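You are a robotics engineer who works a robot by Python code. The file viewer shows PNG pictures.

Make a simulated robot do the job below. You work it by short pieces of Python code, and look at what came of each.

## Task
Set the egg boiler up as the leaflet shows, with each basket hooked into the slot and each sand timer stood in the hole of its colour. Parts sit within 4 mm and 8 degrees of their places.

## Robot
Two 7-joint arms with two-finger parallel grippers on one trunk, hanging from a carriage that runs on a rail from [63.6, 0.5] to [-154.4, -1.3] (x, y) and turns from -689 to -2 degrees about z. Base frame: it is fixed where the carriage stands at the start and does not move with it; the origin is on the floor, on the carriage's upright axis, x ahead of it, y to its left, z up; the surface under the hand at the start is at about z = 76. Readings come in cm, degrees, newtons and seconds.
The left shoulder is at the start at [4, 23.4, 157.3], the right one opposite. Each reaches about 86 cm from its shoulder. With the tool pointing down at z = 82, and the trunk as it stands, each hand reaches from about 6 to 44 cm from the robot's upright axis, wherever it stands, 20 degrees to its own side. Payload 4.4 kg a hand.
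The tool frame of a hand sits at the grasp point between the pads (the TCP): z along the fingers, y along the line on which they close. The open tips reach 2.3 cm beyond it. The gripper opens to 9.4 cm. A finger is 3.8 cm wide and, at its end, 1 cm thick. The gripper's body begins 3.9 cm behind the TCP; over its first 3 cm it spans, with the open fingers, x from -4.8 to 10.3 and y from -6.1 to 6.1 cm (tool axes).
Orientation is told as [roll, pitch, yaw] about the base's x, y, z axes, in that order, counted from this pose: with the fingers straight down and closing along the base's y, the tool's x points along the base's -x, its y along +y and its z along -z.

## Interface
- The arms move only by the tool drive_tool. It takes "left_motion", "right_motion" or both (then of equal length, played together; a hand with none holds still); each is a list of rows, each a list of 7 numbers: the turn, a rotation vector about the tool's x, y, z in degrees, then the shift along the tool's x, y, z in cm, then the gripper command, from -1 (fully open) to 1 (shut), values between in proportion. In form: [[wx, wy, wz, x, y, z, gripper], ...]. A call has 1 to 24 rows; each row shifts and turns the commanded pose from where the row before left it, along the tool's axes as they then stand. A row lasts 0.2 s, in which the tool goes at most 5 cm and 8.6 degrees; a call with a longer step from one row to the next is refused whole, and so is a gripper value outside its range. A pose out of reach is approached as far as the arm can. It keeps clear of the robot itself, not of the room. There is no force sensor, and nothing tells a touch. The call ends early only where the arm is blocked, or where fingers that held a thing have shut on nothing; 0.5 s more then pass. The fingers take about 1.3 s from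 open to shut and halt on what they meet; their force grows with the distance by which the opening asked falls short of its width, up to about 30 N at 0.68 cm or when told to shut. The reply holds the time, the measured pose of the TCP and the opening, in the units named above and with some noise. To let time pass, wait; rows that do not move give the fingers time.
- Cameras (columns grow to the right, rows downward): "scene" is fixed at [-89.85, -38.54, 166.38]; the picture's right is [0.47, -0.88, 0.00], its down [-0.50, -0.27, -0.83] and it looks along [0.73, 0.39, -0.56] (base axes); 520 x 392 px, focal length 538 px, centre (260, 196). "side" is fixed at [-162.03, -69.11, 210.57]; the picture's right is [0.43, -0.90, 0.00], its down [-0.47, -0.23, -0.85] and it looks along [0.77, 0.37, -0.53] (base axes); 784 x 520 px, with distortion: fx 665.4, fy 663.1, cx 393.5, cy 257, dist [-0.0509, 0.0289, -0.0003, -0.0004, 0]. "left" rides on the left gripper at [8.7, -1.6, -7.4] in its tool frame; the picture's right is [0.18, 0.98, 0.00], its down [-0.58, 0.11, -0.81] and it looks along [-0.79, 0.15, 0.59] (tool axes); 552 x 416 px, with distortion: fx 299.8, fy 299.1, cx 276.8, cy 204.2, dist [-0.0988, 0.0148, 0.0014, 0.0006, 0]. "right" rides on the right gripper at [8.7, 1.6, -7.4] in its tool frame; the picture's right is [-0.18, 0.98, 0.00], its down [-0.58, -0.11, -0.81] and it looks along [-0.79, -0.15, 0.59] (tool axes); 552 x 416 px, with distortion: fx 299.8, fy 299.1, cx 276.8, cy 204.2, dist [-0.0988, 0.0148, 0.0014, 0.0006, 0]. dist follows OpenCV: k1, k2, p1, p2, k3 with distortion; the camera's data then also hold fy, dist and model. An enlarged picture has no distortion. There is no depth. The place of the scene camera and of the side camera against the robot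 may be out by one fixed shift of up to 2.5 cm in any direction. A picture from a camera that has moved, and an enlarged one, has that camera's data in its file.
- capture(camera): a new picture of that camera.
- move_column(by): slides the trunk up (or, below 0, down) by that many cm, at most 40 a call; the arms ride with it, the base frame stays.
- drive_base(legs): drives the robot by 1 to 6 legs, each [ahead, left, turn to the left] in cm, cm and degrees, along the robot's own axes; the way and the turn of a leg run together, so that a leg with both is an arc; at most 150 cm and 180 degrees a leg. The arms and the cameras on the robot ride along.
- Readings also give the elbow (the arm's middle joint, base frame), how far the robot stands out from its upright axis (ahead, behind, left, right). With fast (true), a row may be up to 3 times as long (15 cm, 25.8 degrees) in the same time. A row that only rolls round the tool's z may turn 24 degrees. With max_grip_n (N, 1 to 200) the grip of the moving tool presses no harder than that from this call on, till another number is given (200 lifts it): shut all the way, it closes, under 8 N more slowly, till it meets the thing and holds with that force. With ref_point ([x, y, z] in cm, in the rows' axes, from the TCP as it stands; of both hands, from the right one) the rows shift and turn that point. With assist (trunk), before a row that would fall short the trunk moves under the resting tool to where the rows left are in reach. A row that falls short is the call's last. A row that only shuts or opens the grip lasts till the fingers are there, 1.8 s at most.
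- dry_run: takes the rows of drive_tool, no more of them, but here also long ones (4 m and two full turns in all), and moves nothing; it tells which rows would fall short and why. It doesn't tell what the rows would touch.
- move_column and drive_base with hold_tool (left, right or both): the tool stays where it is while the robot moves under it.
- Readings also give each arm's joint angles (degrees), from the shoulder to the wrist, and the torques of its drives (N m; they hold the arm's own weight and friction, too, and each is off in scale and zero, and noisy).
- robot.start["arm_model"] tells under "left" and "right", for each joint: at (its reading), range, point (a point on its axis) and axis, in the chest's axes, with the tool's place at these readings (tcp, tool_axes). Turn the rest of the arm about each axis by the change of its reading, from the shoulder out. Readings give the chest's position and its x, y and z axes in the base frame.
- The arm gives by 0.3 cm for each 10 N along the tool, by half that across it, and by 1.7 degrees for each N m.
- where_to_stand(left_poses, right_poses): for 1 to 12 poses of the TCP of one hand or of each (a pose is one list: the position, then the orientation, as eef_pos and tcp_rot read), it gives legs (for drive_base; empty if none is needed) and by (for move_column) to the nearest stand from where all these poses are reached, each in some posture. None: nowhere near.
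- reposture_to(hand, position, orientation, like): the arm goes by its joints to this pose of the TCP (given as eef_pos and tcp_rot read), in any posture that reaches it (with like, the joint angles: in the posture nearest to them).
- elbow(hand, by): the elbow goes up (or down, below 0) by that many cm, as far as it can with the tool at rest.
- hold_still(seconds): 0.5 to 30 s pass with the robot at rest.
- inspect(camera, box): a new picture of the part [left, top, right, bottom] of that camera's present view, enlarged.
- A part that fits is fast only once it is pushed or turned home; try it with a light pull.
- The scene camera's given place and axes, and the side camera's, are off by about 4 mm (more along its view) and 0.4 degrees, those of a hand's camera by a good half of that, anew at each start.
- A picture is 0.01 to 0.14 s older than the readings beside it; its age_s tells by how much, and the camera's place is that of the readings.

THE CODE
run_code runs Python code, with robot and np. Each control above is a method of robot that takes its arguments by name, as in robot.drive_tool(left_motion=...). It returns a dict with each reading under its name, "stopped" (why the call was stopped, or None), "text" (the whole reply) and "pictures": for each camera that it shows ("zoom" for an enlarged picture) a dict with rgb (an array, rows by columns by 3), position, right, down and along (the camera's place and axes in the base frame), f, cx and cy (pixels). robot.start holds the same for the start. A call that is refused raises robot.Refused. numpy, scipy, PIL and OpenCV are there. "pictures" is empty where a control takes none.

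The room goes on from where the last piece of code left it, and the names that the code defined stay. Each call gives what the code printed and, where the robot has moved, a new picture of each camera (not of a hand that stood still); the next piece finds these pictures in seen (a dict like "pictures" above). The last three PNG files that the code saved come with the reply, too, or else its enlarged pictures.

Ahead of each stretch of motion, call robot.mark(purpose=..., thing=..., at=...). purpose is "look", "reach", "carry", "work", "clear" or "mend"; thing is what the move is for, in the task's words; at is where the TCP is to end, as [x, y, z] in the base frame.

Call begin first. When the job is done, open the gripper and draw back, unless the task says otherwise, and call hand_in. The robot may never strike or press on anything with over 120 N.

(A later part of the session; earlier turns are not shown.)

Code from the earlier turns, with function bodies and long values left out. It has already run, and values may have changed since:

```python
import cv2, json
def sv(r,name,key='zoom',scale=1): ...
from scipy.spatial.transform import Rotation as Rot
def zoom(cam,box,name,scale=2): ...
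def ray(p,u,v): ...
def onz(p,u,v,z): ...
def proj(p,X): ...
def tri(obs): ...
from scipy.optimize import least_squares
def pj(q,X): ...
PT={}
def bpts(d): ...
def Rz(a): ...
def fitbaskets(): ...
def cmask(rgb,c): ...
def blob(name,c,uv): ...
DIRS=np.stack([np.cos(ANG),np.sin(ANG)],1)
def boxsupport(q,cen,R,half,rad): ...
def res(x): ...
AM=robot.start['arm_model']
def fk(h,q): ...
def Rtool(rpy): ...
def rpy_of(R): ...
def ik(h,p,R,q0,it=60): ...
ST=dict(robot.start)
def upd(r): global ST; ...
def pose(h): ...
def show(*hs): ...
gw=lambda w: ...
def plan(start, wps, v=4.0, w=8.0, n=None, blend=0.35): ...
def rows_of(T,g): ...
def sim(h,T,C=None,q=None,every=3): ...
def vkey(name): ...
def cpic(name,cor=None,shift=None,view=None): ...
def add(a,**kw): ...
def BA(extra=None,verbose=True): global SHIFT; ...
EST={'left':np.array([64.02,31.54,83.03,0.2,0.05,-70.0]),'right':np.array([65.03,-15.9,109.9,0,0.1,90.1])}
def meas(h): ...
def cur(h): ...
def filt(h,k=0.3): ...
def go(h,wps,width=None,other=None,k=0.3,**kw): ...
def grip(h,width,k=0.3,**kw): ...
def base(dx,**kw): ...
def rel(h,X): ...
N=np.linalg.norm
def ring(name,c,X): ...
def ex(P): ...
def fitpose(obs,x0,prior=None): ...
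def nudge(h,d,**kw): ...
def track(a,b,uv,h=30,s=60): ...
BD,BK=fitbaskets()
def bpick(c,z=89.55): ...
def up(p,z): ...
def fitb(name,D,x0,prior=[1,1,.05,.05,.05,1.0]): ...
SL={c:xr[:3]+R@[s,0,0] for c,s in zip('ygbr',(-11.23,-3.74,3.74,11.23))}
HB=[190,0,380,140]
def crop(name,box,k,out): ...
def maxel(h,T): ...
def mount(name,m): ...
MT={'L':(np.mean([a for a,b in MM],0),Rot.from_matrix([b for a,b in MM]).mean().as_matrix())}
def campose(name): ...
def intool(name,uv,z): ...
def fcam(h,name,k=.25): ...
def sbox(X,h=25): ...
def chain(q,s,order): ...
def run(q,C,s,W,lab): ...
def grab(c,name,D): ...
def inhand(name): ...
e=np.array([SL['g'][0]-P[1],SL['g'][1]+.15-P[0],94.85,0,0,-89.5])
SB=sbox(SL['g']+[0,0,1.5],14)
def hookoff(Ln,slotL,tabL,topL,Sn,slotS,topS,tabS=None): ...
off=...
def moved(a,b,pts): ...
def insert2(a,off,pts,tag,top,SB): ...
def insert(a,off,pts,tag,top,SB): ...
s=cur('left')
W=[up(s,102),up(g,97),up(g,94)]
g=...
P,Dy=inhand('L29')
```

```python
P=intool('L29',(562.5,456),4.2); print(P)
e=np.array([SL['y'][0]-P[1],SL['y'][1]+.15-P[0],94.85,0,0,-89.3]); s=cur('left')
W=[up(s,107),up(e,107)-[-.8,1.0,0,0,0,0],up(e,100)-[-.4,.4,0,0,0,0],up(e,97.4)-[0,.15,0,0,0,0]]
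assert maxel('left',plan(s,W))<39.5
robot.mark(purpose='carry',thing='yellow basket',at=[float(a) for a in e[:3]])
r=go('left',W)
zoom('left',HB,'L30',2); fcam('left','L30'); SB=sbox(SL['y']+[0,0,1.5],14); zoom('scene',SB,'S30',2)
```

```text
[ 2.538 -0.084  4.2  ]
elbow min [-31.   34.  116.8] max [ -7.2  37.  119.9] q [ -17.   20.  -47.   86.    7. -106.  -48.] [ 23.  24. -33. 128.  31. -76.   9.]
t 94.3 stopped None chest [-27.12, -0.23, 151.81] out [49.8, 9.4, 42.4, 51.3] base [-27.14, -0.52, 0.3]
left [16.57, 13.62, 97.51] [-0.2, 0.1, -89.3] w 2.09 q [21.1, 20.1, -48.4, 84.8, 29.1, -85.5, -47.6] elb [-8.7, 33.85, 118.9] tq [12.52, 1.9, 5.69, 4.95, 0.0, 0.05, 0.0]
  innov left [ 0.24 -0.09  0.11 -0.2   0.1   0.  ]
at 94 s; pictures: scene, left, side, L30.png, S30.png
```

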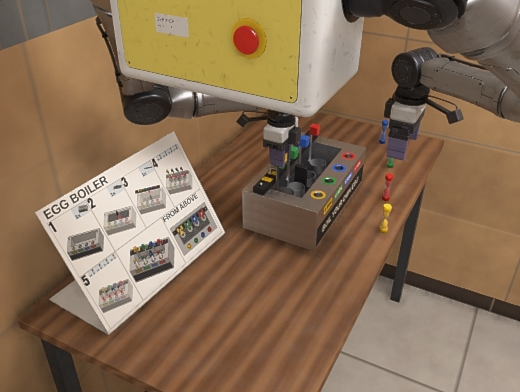

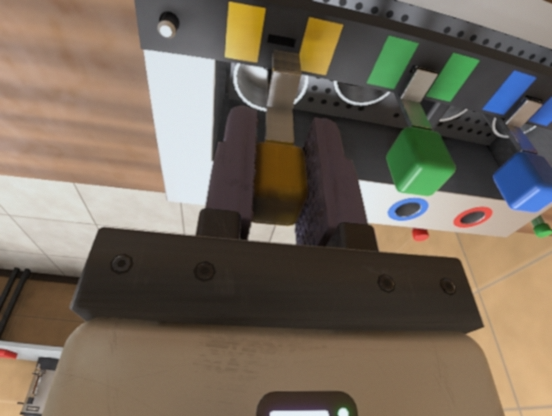

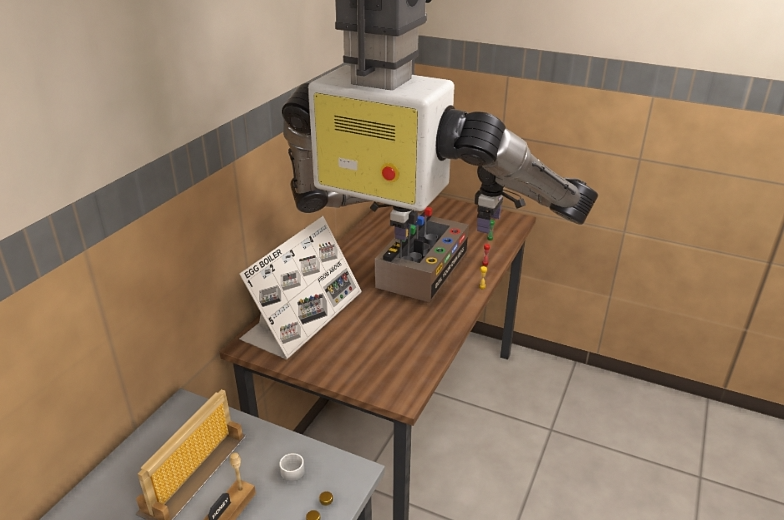

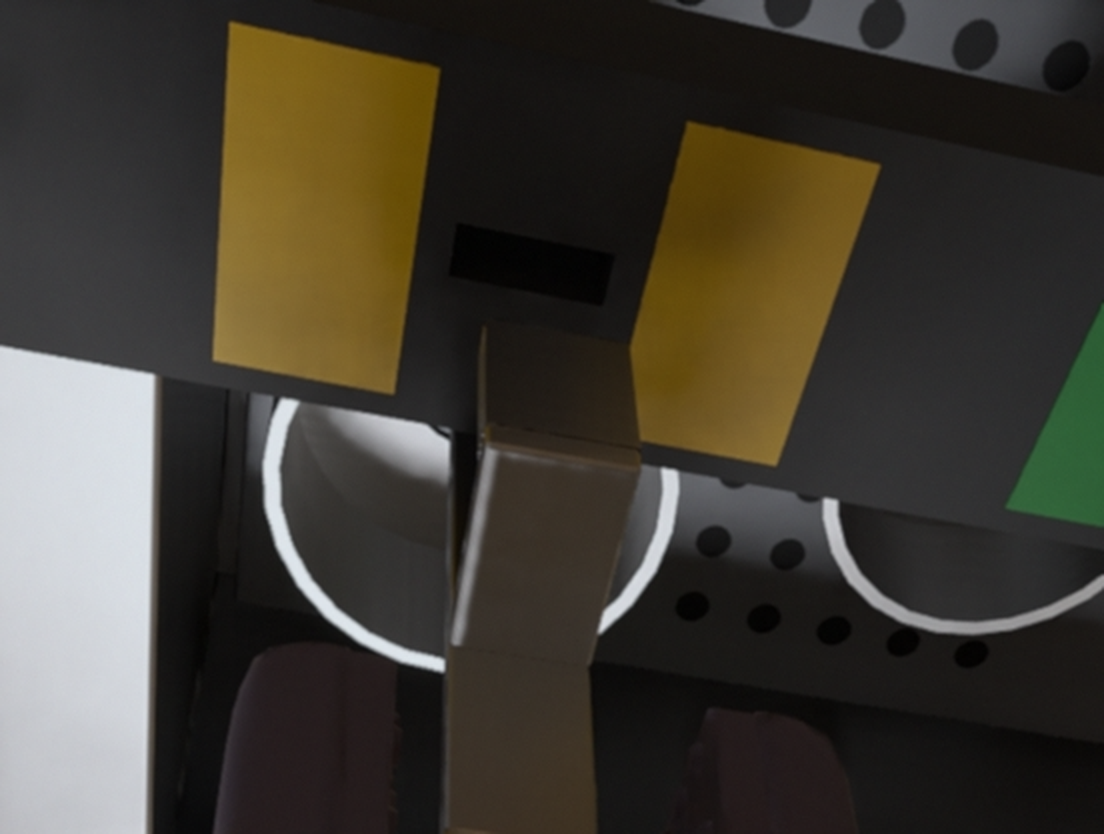

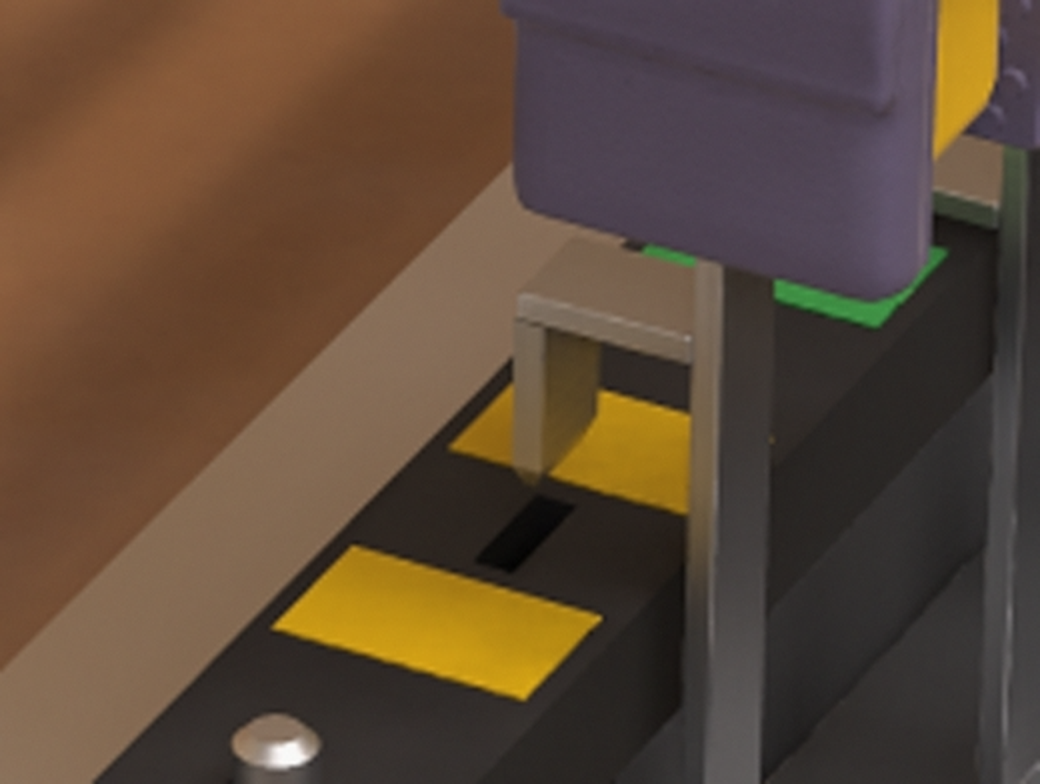

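```python
off=hookoff('L30',[(457,223),(615,255),(603,306),(448,275)],[(485,317),(629,344)],[(487,444),(638.5,469)],'S30',[(474,563),(536,496),(576,506),(514,574)],[(516,292),(573,239)],(513,470))
assert np.abs(off[:2]).max()<.5
print(insert('L30',off,[(441,68),(687,122),(882,164),(213,360),(395,394),(777,466)],31,(562,457),SB))
```

```text
slot L [16.071 16.143 90.57 ] size 1.3490518747481 0.42372370301401274 slot S [16.218 16.265 90.57 ]
top [(array([-0.365, -0.039,  2.857]), [0.0, 0.0]), (array([ 0.796, -0.035,  2.814]), [0.0, 0.0])]
tab corner [-0.384 -0.053  0.936]
tab outer [-0.386 -0.043  0.955  0.811 -0.025  0.955] mid [ 0.213 -0.034  0.955]
yaw tab 0.8970666287208655 1.5191408038799288 slot 0.4709474813613458
t 95.1 stopped None chest [-27.12, -0.23, 151.81] out [49.8, 9.4, 42.3, 51.3] base [-27.14, -0.53, 0.3]
left [16.23, 13.7, 96.7] [-0.2, 0.1, -89.3] w 2.09 q [20.7, 20.0, -48.7, 84.0, 28.7, -84.5, -47.7] elb [-8.75, 33.9, 119.08] tq [11.16, 1.91, 4.63, 4.35, -0.01, 0.17, 0.03]
  innov left [ 0.037 -0.127 -0.076 -0.125  0.091  0.008]
moved [-0.241  0.008 -0.722] rms 0.25 6
left over [-0.028 -0.176  0.234]
False
at 95 s; pictures: scene, left, side, L31a.png, S31a.png
```

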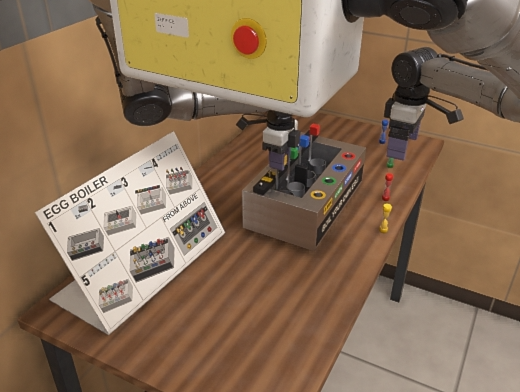

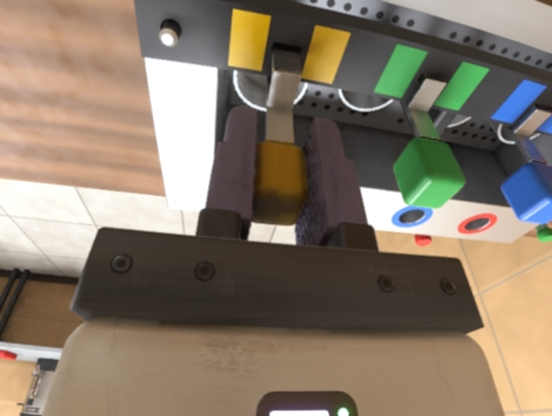

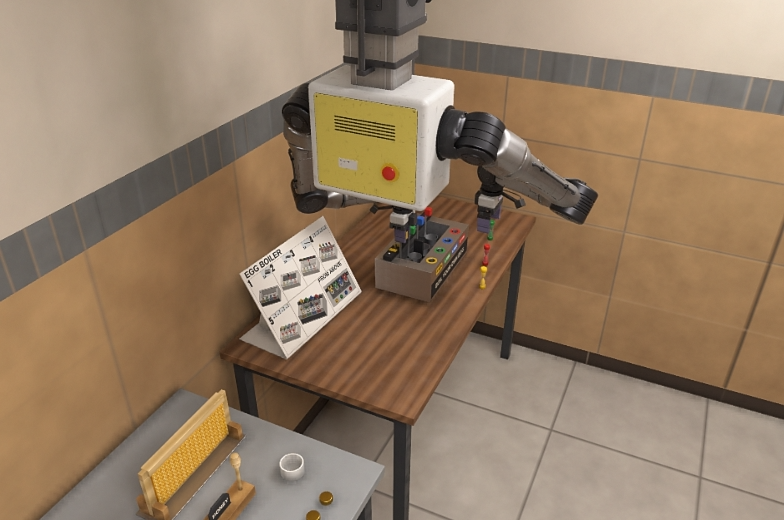

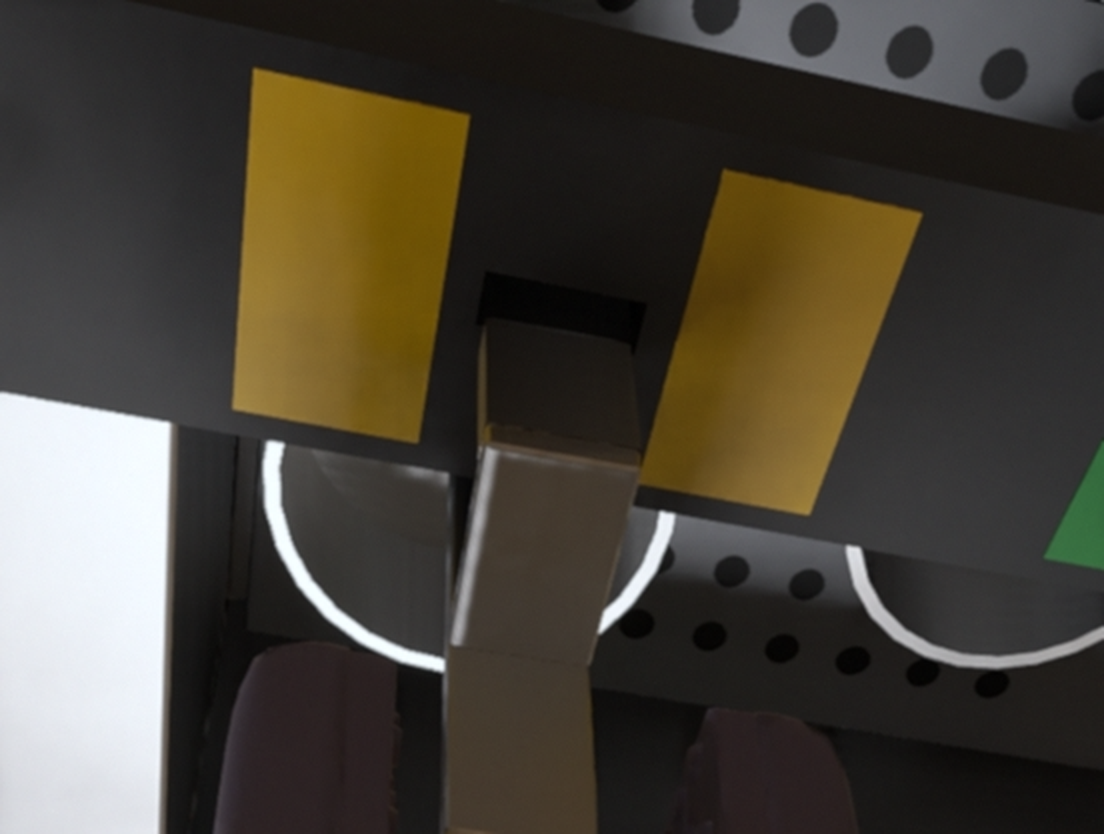

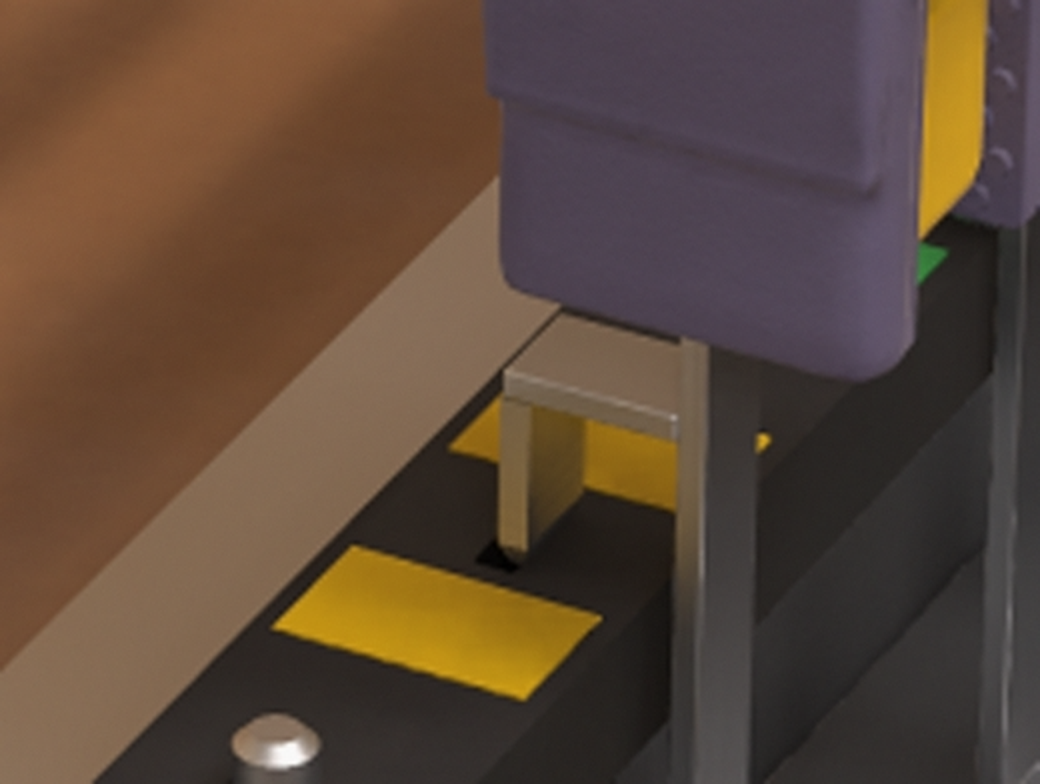

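```python
r=nudge('left',[.02,.16,0],v=.5); zoom('left',HB,'L32a',2)
print(insert2('L30',off,[(441,68),(687,122),(882,164),(213,360),(395,394),(777,466)],32,(562,457),SB))
```

```text
t 95.7 stopped None chest [-27.12, -0.24, 151.8] out [49.8, 9.4, 42.4, 51.3] base [-27.14, -0.53, 0.3]
left [16.22, 13.86, 96.47] [-0.2, 0.1, -89.3] w 2.09 q [20.6, 20.1, -48.6, 83.8, 28.9, -84.2, -47.9] elb [-8.56, 33.71, 118.76] tq [12.51, 1.24, 5.84, 4.52, 0.01, 0.11, -0.01]
  innov left [-0.004 -0.089 -0.283 -0.088  0.064  0.006]
moved [-0.295  0.172 -0.883] rms 0.27 6
left over [-0.083 -0.012  0.072]
t 97.0 stopped None chest [-27.12, -0.23, 151.81] out [49.8, 9.4, 42.2, 51.3] base [-27.14, -0.53, 0.3]
left [16.24, 13.83, 95.75] [-0.2, 0.0, -89.3] w 2.09 q [20.6, 19.8, -48.8, 82.3, 28.7, -82.9, -48.4] elb [-8.92, 34.02, 118.85] tq [11.99, 2.04, 5.64, 4.64, 0.0, 0.12, -0.03]
  innov left [-0.057 -0.103 -0.068 -0.061 -0.055  0.004]
moved [ 0.109  0.051 -0.768] rms 0.21 6
((np.float64(562.1539853811264), np.float64(457.29675045609474)), np.float32(0.9664286)) [ 0.027  0.039 -0.696]
t 97.7 stopped None chest [-27.12, -0.23, 151.81] out [49.8, 9.4, 42.0, 51.3] base [-27.14, -0.52, 0.3]
left [16.39, 13.8, 94.98] [-0.3, 0.0, -89.3] w 2.09 q [20.6, 19.3, -49.0, 80.6, 28.5, -81.7, -48.8] elb [-8.84, 33.61, 118.84] tq [11.78, 1.23, 5.38, 3.79, -0.11, 0.2, -0.02]
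  innov left [ 0.11  -0.102  0.086 -0.143 -0.039  0.003]
True
at 98 s; pictures: scene, left, side, L32b.png, L32c.png, S32c.png
```

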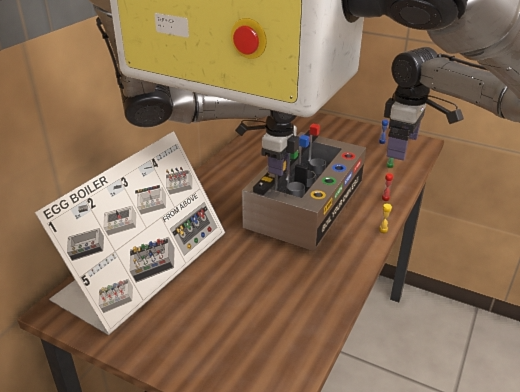

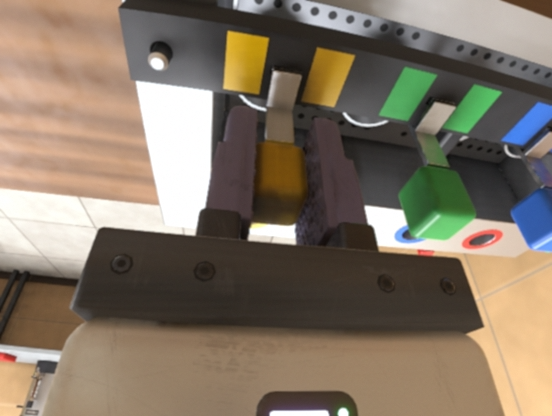

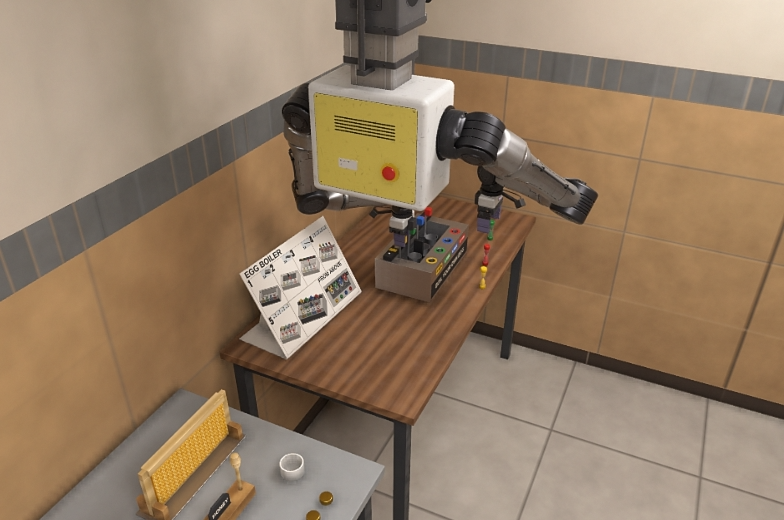

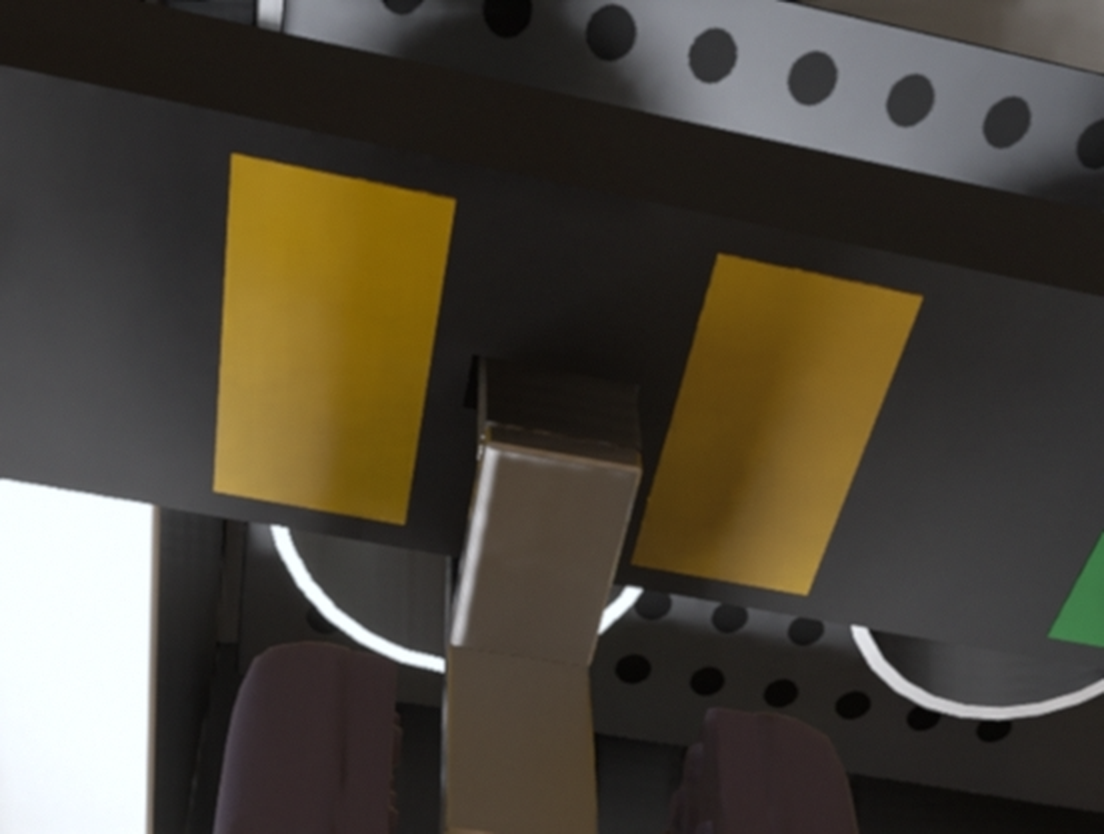

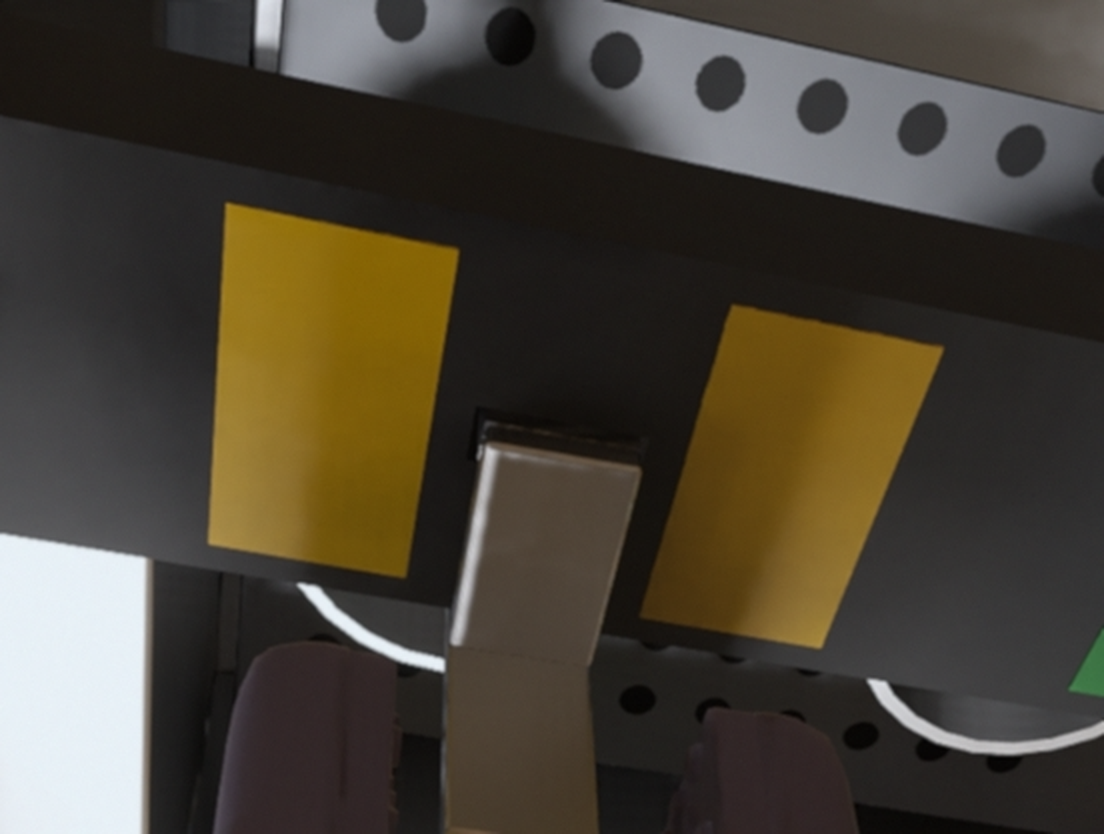

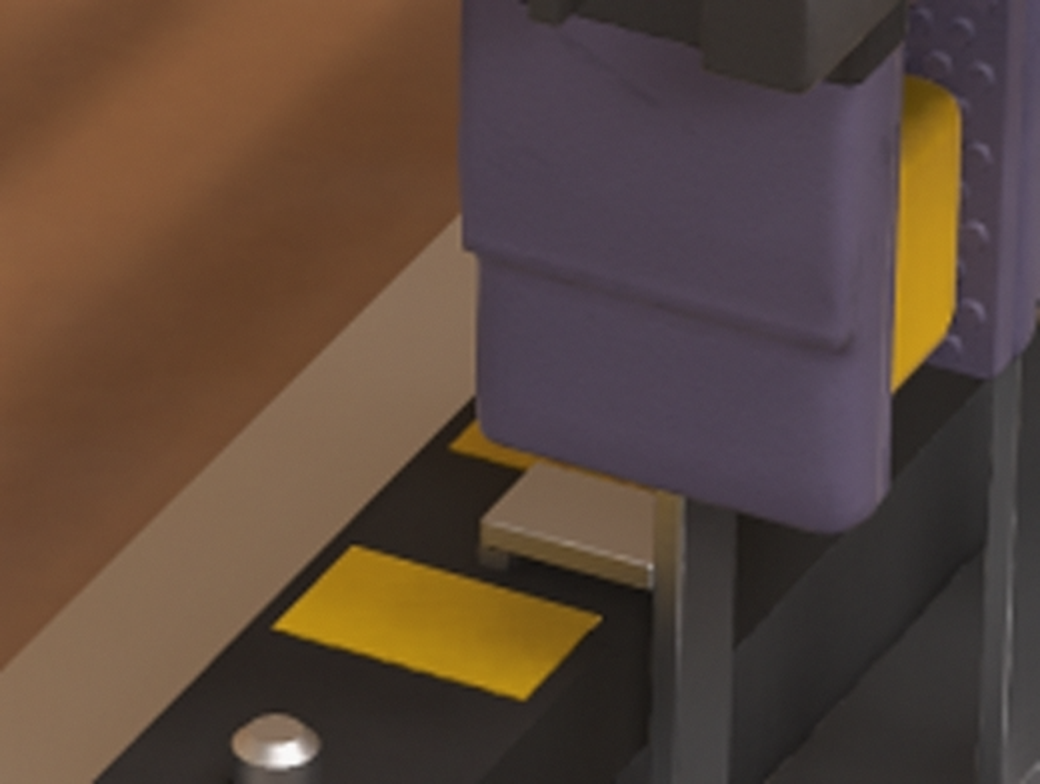

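```python
X3=[PT['B_mp'],PT['B_pp'],PT['B_pm'],PT['B_mm'],up(PT['B_mm'],76.7),up(PT['B_pm'],76.7),up(PT['B_pp'],76.7)]+[PT['H_'+c] for c in 'ygbr']+[[16.2,13.3,95.9],[38.6,13.5,95.9]]
U2=[(206,280),(749,99),(746,389),(195,591),(286,748),(828,537),(832,249),(310,507),(424,464),(536,423),(643,383),(264,256),(601,144)]
O=np.array([27,10,85.]); A=[]
for X,(u,v) in zip(X3,U2): h=np.r_[(np.array(X)-O)/10,1]; u/=500;v/=500; A+=[np.r_[h,0*h,-u*h],np.r_[0*h,h,-v*h]]
Pm=np.linalg.svd(np.array(A))[2][-1].reshape(3,4)
lp=lambda X:(lambda w:500*w[:2]/w[2])(Pm@np.r_[(np.array(X)-O)/10,1])
print(np.array([lp(X)-u for X,u in zip(X3,U2)]).std())
for c,u in zip('ygbr',[(265,425),(381,385),(494,347),(602,308)]):
    s=least_squares(lambda z:lp(up(PT['H_'+c],z[0]))-u,[94]); print(c,s.x,s.fun)
for c in 'ygb': add('R24',**{'H_'+c:ring('R24',c,PT['H_'+c])[0]})
BA(ex,verbose='TH')
s=cur('left'); park=[9,22,106,0,0,-60]; maxel('left',plan(s,[up(s,103),park]))
AM['right']['range'][0][0]=-60
q=np.array(ST['right_joint angles']); C=np.array([21,.18,151.8]); s=cur('right')+[48.1,.4,0,0,0,0]
for c in 'gryb':
    if c=='b': C=C+[17,0,0]; s=up(s,102)+[17,0,0,0,0,0]
    g=np.r_[up(PT['T'+c],83.4),0,0,90]; e=np.r_[up(PT['H_'+c],93.4),0,0,90]; print(c)
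    q=sim('right',plan(s,[up(s,max(s[2],101)),up(g,98),g]),C=C,q=q,every=5); q=sim('right',plan(g,[up(g,100),up(e,100),e]),C=C,q=q,every=5); s=e
```

```text
1.0243367612050829
y [95.178] [-1.91   1.103]
g [95.138] [-1.131  0.642]
b [95.034] [-0.558  0.312]
r [95.127] [ 0.676 -0.371]
cost 72.3 shift [-1.052  1.065 -0.836]
S [-0.062  0.014 -0.026  0.217  0.132 -0.343] [0.222 0.22  0.416 0.048 0.057 0.059]
D [-0.009  0.034  0.045 -0.102  0.144 -0.322] [0.223 0.221 0.422 0.05  0.057 0.062]
L [-0.167 -0.132 -0.299 -0.098  0.291  0.229] [0.048 0.116 0.091 0.094 0.084 0.072]
R [ 0.328 -0.017 -0.394 -0.142 -0.053  0.129] [0.064 0.113 0.099 0.091 0.082 0.073]
H_r [38.735  2.742 89.057] [0.043 0.035 0.142]
H_b [31.267  2.696 89.049] [0.046 0.037 0.142]
H_g [23.792  2.64  89.05 ] [0.045 0.037 0.142]
H_y [16.283  2.582 89.065] [0.048 0.039 0.143]
Tg [60.655 -4.61  84.328] [0.06  0.053 0.145]
Tb [75.048  2.507 84.323] [0.072 0.059 0.145]
Tr [41.896 -8.988 84.328] [0.054 0.049 0.144]
Ty [ 26.74  -12.964  84.335] [0.063 0.053 0.145]
elbow min [-16.9  33.5 118.7] max [ -8.3  41.9 119.8] q [  6.  20. -49.  81.  28. -99. -48.] [ 21.  32. -33. 114.  31. -82. -20.]
g
0 [ 64.8 -15.7 109.8  90.3] [ 44.  37. -73. 104.  53. -87. -27.] 0.0 [ 47.8 -43.3 129.7]
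5 [61.1 -5.7 98.1 90. ] [ 37.  21. -79.  88.  41. -78. -23.] 0.0 [ 47.  -33.8 123.2]
10 [60.7 -4.6 83.4 90. ] [ 31.   7. -82.  51.  39. -56. -34.] 0.0 [ 44.7 -24.7 119.8]
0 [60.7 -4.6 83.4 90. ] [ 31.   7. -82.  51.  39. -56. -34.] 0.0 [ 44.7 -24.7 119.8]
5 [57.4 -4.  99.6 90. ] [ 35.  21. -80.  95.  38. -82. -17.] 0.0 [ 46.1 -33.9 122.6]
10 [ 38.2  -0.2 100.   90. ] [ 21.  20. -91. 112.  21. -92.   2.] 0.0 [ 38.2 -32.8 117.9]
15 [23.8  2.6 95.  90. ] [   9.   14. -102.  104.    6.  -89.   12.] 0.0 [ 30.1 -29.2 115.1]
16 [23.8  2.6 93.4 90. ] [   9.   13. -102.  101.    6.  -86.   12.] 0.0 [ 30. -29. 115.]
r
0 [23.8  2.6 93.4 90. ] [   9.   13. -102.  101.    6.  -86.   12.] 0.0 [ 30. -29. 115.]
5 [32.8 -3.2 99.5 90. ] [ 18.  24. -96. 117.  15. -91.   6.] 0.0 [ 35.4 -35.7 117.9]
10 [41.9 -9.  88.  90. ] [ 21.  27. -92.  94.  22. -67.  -6.] 0.0 [ 37.5 -37.6 119.4]
12 [41.9 -9.  83.4 90. ] [ 20.  24. -93.  83.  22. -60.  -8.] 0.0 [ 36.9 -35.4 118.3]
0 [41.9 -9.  83.4 90. ] [ 20.  24. -93.  83.  22. -60.  -8.] 0.0 [ 36.9 -35.4 118.3]
5 [41.4 -7.  99.6 90. ] [ 25.  30. -91. 116.  25. -86.  -1.] 0.0 [ 39.3 -39.2 121. ]
10 [38.7  2.7 93.4 90. ] [ 21.  14. -94.  96.  20. -82.   1.] 0.0 [ 38.  -29.1 117. ]
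y
0 [38.7  2.7 93.4 90. ] [ 21.  14. -94.  96.  20. -82.   1.] 0.0 [ 38.  -29.1 117. ]
5 [32.6 -5.2 99.5 90. ] [ 18.  27. -97. 119.  15. -90.   6.] 0.0 [ 35.5 -37.7 118.7]
10 [ 26.7 -13.   87.8  90. ] [  11.   34. -103.  102.    5.  -67.    9.] 0.0 [ 30.9 -41.5 119.5]
12 [ 26.7 -13.   83.4  90. ] [  10.   30. -103.   92.    5.  -60.    9.] 0.0 [ 30.5 -39.5 118.4]
0 [ 26.7 -13.   83.4  90. ] [  10.   30. -103.   92.    5.  -60.    9.] 0.0 [ 30.5 -39.5 118.4]
5 [ 25.6 -11.2  99.1  90. ] [  12.   36. -103.  124.    4.  -86.   10.] 0.0 [ 31.  -43.  120.4]
10 [16.3  2.6 97.8 90. ] [   1.   13. -106.  107.   -2.  -94.   15.] 0.0 [ 25.1 -28.9 114.6]
12 [16.3  2.6 93.4 90. ] [   1.   13. -106.   99.   -2.  -87.   16.] 0.0 [ 25.1 -28.5 114.6]
b
0 [ 33.3   2.6 102.   90. ] [   1.   13. -106.  115.   -2. -102.   15.] 0.0 [ 42.  -28.7 114.6]
5 [ 50.    2.6 100.4  90. ] [ 15.  15. -92. 112.  14. -96.   4.] 0.0 [ 51.5 -30.1 116.1]
10 [68.6  2.5 98.6 90. ] [ 29.  13. -81.  94.  30. -87. -12.] 0.0 [ 60.2 -28.8 119.4]
15 [75.   2.5 84.9 90. ] [ 29.   1. -80.  52.  33. -61. -29.] 0.0 [ 60.6 -20.5 119.2]
16 [75.   2.5 83.4 90. ] [ 29.  -2. -80.  46.  34. -58. -31.] 0.0 [ 60.3 -19.1 119.3]
0 [75.   2.5 83.4 90. ] [ 29.  -2. -80.  46.  34. -58. -31.] 0.0 [ 60.3 -19.1 119.3]
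5 [72.2  2.5 99.5 90. ] [ 32.  12. -79.  91.  33. -86. -15.] 0.0 [ 62.  -28.2 120.4]
10 [ 53.1   2.6 100.   90. ] [ 18.  15. -90. 110.  18. -95.   2.] 0.0 [ 53.2 -30.1 116.6]
15 [ 34.    2.7 100.   90. ] [   2.   13. -106.  111.   -2.  -98.   15.] 0.0 [ 42.5 -28.8 114.6]
18 [31.3  2.7 93.4 90. ] [  -0.   12. -107.   98.   -4.  -87.   17.] 0.0 [ 41.  -28.1 114.6]
at 98 s; pictures: none, as the robot has not moved
```

```python
s=cur('left'); park=[12,20,105,0,0,-50]; assert maxel('left',plan(s,[up(s,102.5),park]))<40
robot.mark(purpose='clear',thing='yellow basket',at=park[:3])
r=grip('left',4.8)
r=go('left',[up(cur('left'),102.5),park])
g=np.r_[up(PT['Tg'],83.3),0,0,90.3]
robot.mark(purpose='reach',thing='green sand timer',at=[float(a) for a in g[:3]])
r=base(48)
r=go('right',[up(g,97),up(g,88.5)],width=4.8)
HR=[170,0,380,170]
zoom('right',HR,'R33',2); zoom('side',[375,195,475,275],'D33',2)
```

```text
elbow min [-14.9  33.5 118.4] max [ -8.4  38.3 119.4] q [   9.   20.  -49.   81.   28. -100.  -48.] [ 21.  26. -32. 107.  30. -82. -13.]
t 98.7 stopped None chest [-27.12, -0.24, 151.8] out [49.8, 9.4, 41.9, 51.3] base [-27.14, -0.53, 0.3]
left [16.33, 13.85, 94.82] [-0.3, 0.0, -89.4] w 4.83 q [20.6, 19.2, -49.0, 80.2, 28.6, -81.4, -49.0] elb [-8.62, 33.58, 118.84] tq [11.67, 1.91, 5.58, 4.36, -0.01, 0.12, 0.04]
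  innov left [ 0.017 -0.021 -0.1   -0.1   -0.027 -0.098]
t 100.8 stopped None chest [-27.11, -0.23, 151.82] out [49.8, 9.4, 46.1, 51.3] base [-27.14, -0.52, 0.3]
left [12.04, 20.04, 105.16] [-0.1, -0.2, -49.8] w 4.83 q [9.1, 25.7, -31.8, 107.2, 27.1, -100.1, -14.0] elb [-15.42, 37.84, 118.36] tq [8.6, 5.02, 4.49, 5.01, -0.02, 0.08, -0.03]
  innov left [ 0.04  0.04  0.16 -0.1  -0.2   0.2 ]
t 103.9 stopped None chest [19.64, 0.25, 151.9] out [49.8, 9.4, 46.1, 51.3] base [19.89, -0.06, 0.2]
left [58.57, 20.46, 105.05] [0.0, -0.2, -50.0] w 4.83 q [9.0, 25.7, -31.8, 107.3, 27.0, -100.0, -14.0] elb [31.35, 38.34, 118.44] tq [9.63, 4.69, 5.04, 4.33, 0.0, 0.06, 0.03]
right [63.38, -15.83, 109.81] [0.0, 0.3, 90.3] w 9.39 q [44.0, 37.3, -72.5, 104.5, 52.5, -86.9, -27.4] elb [46.25, -43.83, 129.74] tq [17.24, 4.15, 6.35, 3.47, 0.05, 0.03, -0.06]
  innov left [-0.192 -0.032 -0.078  0.03  -0.14  -0.06 ]
  innov right [-0.093 -0.183 -0.118  0.     0.096  0.048]
t 105.9 stopped None chest [19.68, 0.24, 151.9] out [46.1, 9.4, 46.1, 36.0] base [19.93, -0.06, 0.2]
right [60.51, -4.65, 88.31] [-0.1, 0.0, 90.4] w 4.84 q [32.8, 12.2, -80.2, 64.2, 38.5, -64.5, -30.7] elb [44.48, -28.12, 120.73] tq [15.22, -1.3, 3.6, 4.41, -0.05, -0.05, 0.02]
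  innov right [-0.145 -0.04  -0.19  -0.1    0.     0.1  ]
at 106 s; pictures: scene, right, left, side, R33.png, D33.png
```

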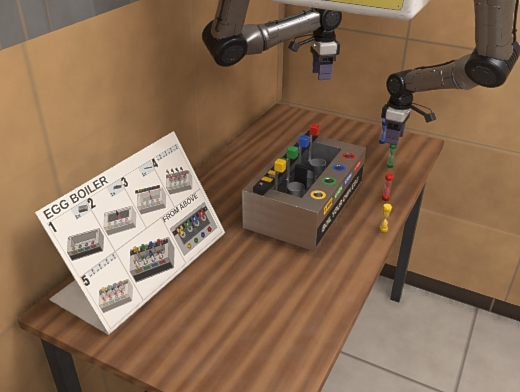

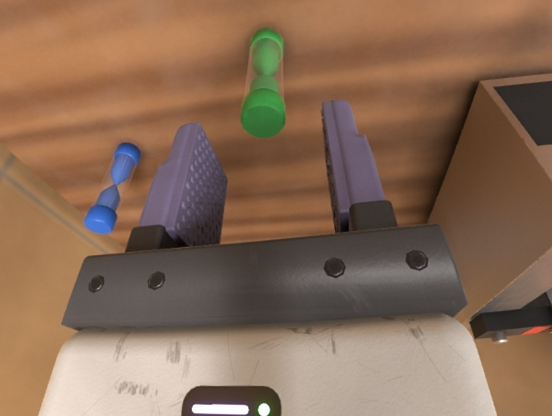

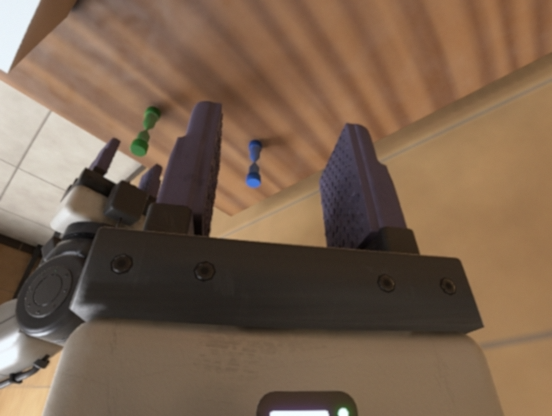

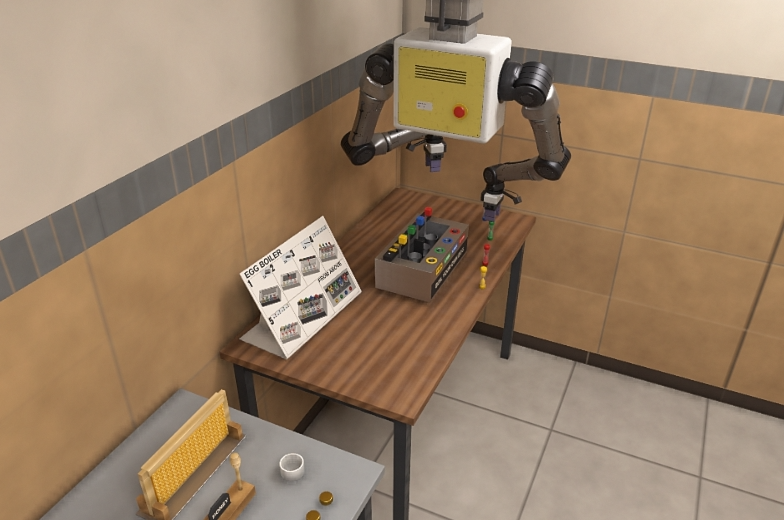

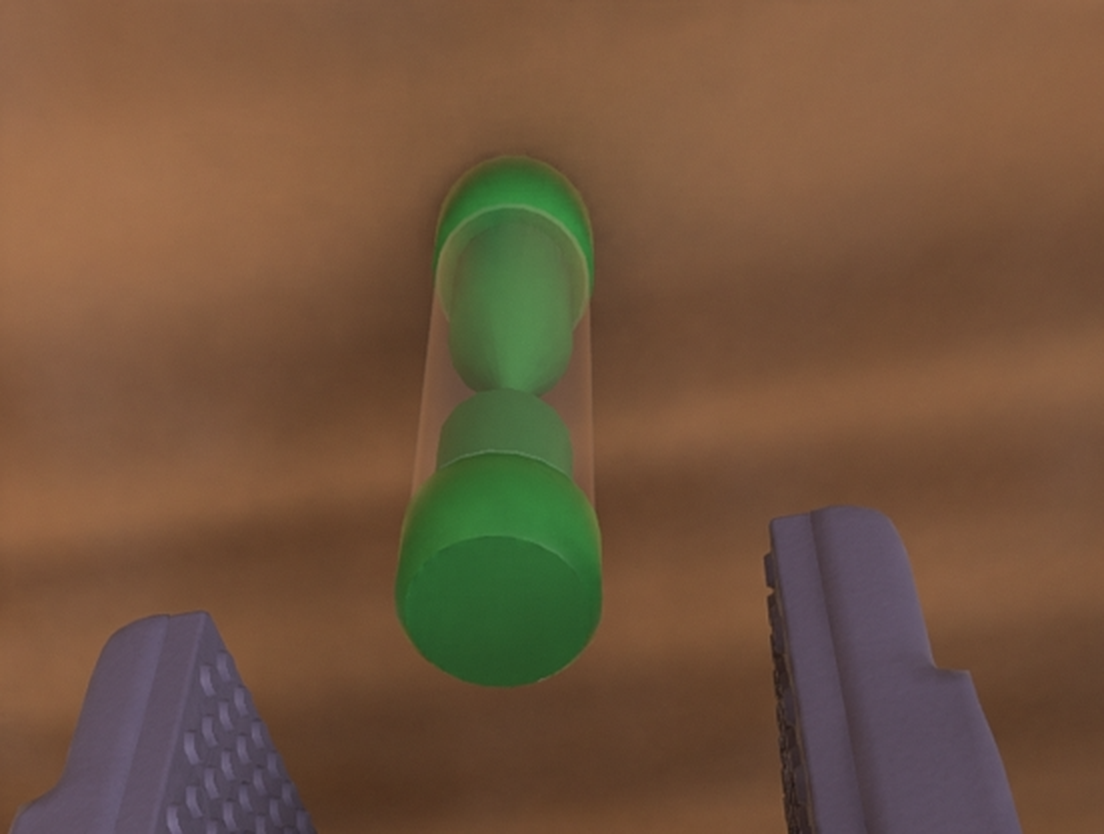

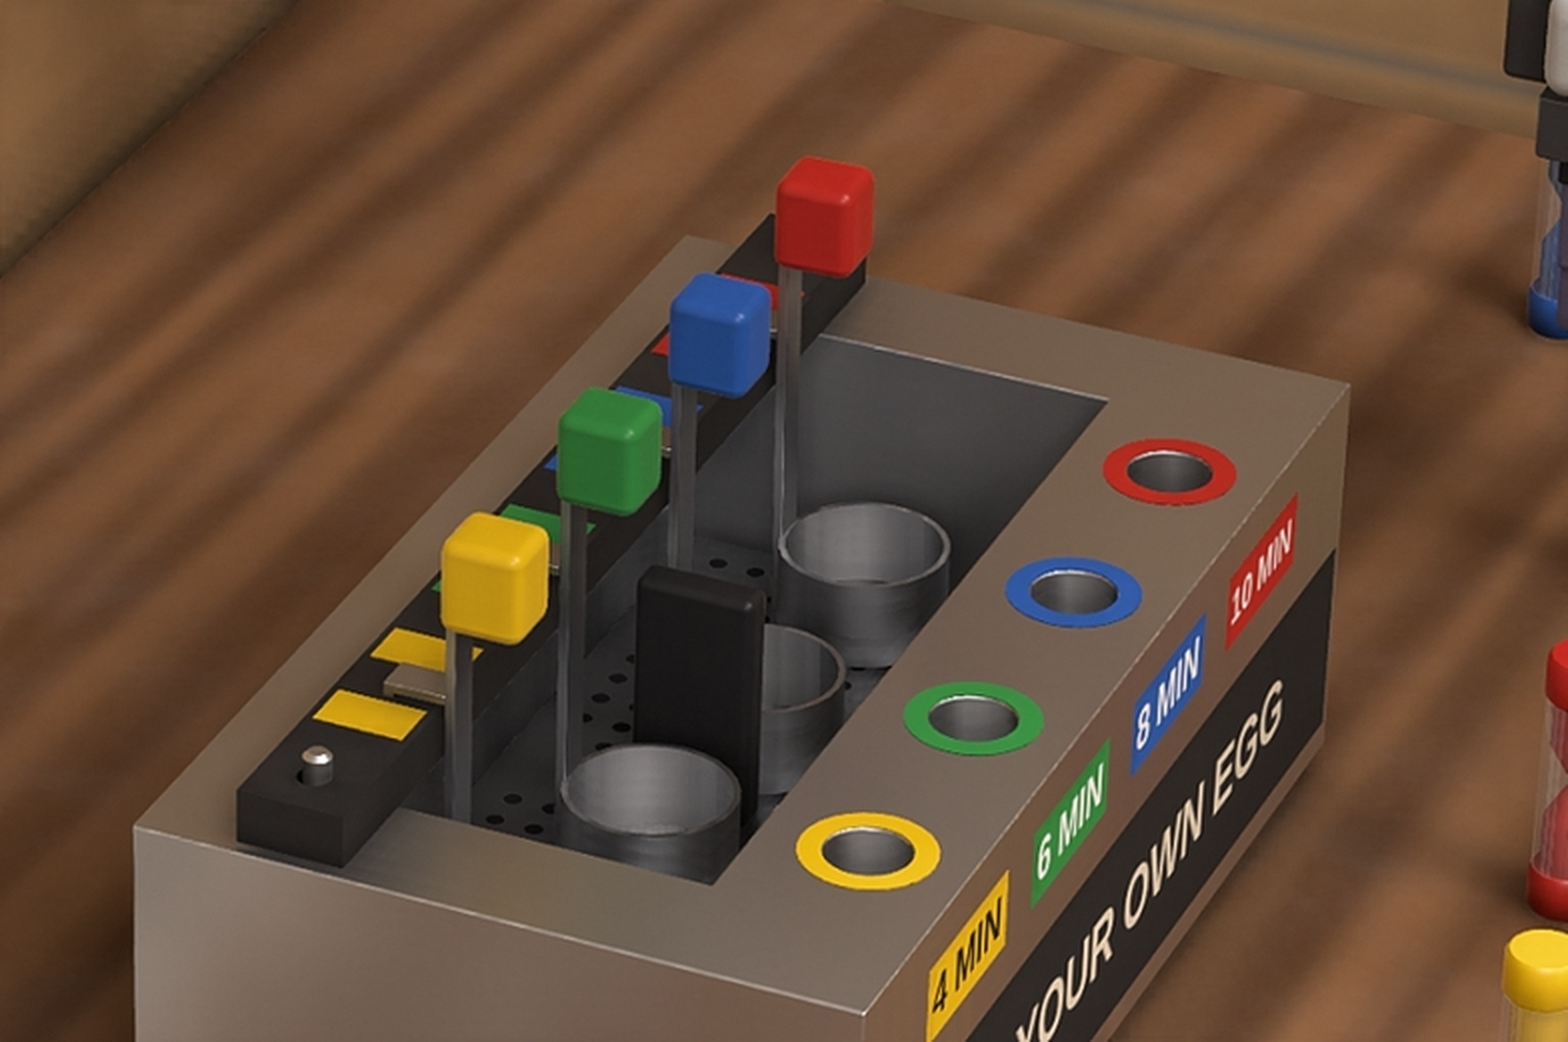

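```python
ms={'R0a':[44.23,7.81,111.78,0,0,0],'R1':[65.51,8.07,106.37,0,-.1,.2],'R2':[65.06,-15.78,109.84,0,.2,90.2],'R4':[28.62,-16,109.89,0,.2,90.4],'R24':[16.65,-16.09,109.77,0,.3,90.3],'R33':meas('right')}
MM=[mount(k,np.array(v,float)) for k,v in ms.items()]; print(np.mean([a for a,b in MM],0))
MT['R']=(np.array([8.7,1.6,-7.4]),Rot.from_matrix([b for a,b in MM]).mean().as_matrix())
print('pads R',intool('R33',(207,612),2.3),intool('R33',(770,519),2.3)); print('pads L',intool('L28',(200,627),2.3),intool('L28',(888,738),2.3))
TH=np.radians(np.arange(0,360,4))
def cyl(x,R,L,ch):
    Rm=Rot.from_euler('xy',x[3:5],degrees=True).as_matrix()
    pr=[(R-ch,0),(R-.3*ch,.4*ch),(R,1.5*ch),(R,L-1.5*ch),(R-.3*ch,L-.4*ch),(R-ch,L)]
    return x[:3]+np.concatenate([np.stack([r*np.cos(TH),r*np.sin(TH),0*TH+z],1) for r,z in pr])@Rm.T
def tsup(name,c,x,rad=45,R=1.03,L=8.25):
    q=cpic(name); m=cv2.morphologyEx(cmask(q['rgb'],c).astype(np.uint8),cv2.MORPH_OPEN,np.ones((5,5)))
    roi=np.zeros_like(m); cv2.fillConvexPoly(roi,cv2.convexHull(pj(q,cyl(np.array(x,float),R,L,.15)).astype(np.int32)),1); roi=cv2.dilate(roi,np.ones((2*rad+1,2*rad+1)))
    v,u=np.nonzero(m&roi); return (np.stack([u+.5,v+.5],1)@DIRS.T).max(0)+.5
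x0=[*PT['Tg'][:2],76.08,0,0]
S={a:tsup(a,'g',x0,rad=r) for a,r in (('R33',45),('S2',12),('D2',12))}
s=least_squares(lambda x:np.concatenate([(pj(cpic(a),cyl(np.r_[x[:3],0,0],*x[3:6]))@DIRS.T).max(0)-S[a]-x[6] for a in S]),[*x0[:3],1.03,8.25,.15,0]); print(s.x,np.std(s.fun))
print(campose('R33'),cur('right'),intool('R33',(497,613),4.1))
q=cpic('D10'); print('hole dia',N(onz(q,929,718,89.05)-onz(q,1019,719,89.05)))
```

```text
[ 8.749  1.706 -7.412]
pads R [ 1.857 -2.589  2.3  ] [1.881 2.435 2.3  ]
pads L [ 1.911 -2.564  2.3  ] [1.883 2.468 2.3  ]
[60.714 -4.664 76.037  1.081  8.351  0.222 -0.566] 1.4484359568343725
[60.319 -4.684 88.397 -0.133  0.178 90.318] [60.611 -4.622 88.443 -0.03   0.    90.33 ] [-0.017 -0.402  4.1  ]
hole dia 2.429898596901374
at 106 s; pictures: none, as the robot has not moved
```

```python
TR,TL,TC=1.07,8.32,.22
def tfit(name,c,x0,prior,rad=45):
    x0=np.array(x0,float); x=x0
    for r_ in (rad,14):
        S=tsup(name,c,x,rad=r_,R=TR,L=TL); q=cpic(name)
        s=least_squares(lambda x:np.r_[((pj(q,cyl(x,TR,TL,TC))@DIRS.T).max(0)-S)/3,(x-x0)/prior],x,loss='soft_l1'); x=s.x
    print('timer',x,'rms',(3*np.std(s.fun)).round(2)); return x,3*np.std(s.fun)
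def tgrab(c,name):
    x,rms=tfit(name,c,[*PT['T'+c][:2],76.04,0,0],[1,1,.1,.1,.1]); assert rms<4
    m=campose(name); d=x[:2]-m[:2]+[-.06,0]; print('to go',d); assert N(d)<.7
    EST['right'][:2]=.5*EST['right'][:2]+.5*(PT['T'+c][:2]-d); s=cur('right')
    go('right',[[s[0]+d[0],s[1]+d[1],83.3,0,0,90.3]],v=2.5); grip('right',0,max_grip_n=14); assert 1.8<ST['right_width']<2.35
def thand(c,name):
    zoom('right',HR,name,2); m=campose(name); x,rms=tfit(name,c,[m[0],m[1],76.04,0,0],[1,1,.1,1,1]); R=Rtool(m[3:]); P=R.T@(x[:3]-m[:3]); fcam('right',name); print('foot in tool',P); return P
tgrab('g','R33'); P=thand('g','R34')
```

```text
timer [60.688 -4.751 76.178  0.028  0.036] rms 1.23
to go [ 0.309 -0.066]
t 107.1 stopped None chest [19.68, 0.23, 151.9] out [46.9, 9.4, 46.1, 31.5] base [19.93, -0.06, 0.2]
right [60.83, -4.81, 83.31] [-0.1, 0.0, 90.4] w 4.84 q [31.5, 5.2, -79.7, 46.2, 39.9, -54.9, -37.9] elb [43.99, -23.38, 119.96] tq [15.23, -3.05, 2.62, 2.95, -0.07, 0.04, -0.02]
  innov right [ 0.042 -0.161  0.01  -0.1    0.     0.1  ]
t 109.0 stopped None chest [19.68, 0.24, 151.9] out [46.9, 9.4, 46.1, 31.5] base [19.93, -0.06, 0.2]
right [60.81, -4.81, 83.29] [-0.1, 0.0, 90.4] w 2.12 q [31.5, 5.2, -79.7, 46.2, 39.9, -54.9, -37.9] elb [43.99, -23.38, 119.96] tq [15.74, -2.91, 2.77, 3.23, 0.01, 0.06, -0.02]
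  innov right [ 0.01  -0.113 -0.013 -0.07   0.     0.07 ]
timer [61.207 -2.623 72.421  8.083 -0.472] rms 14.78
foot in tool [-2.149 -0.47  10.759]
at 109 s; pictures: scene, right, side, R34.png
```

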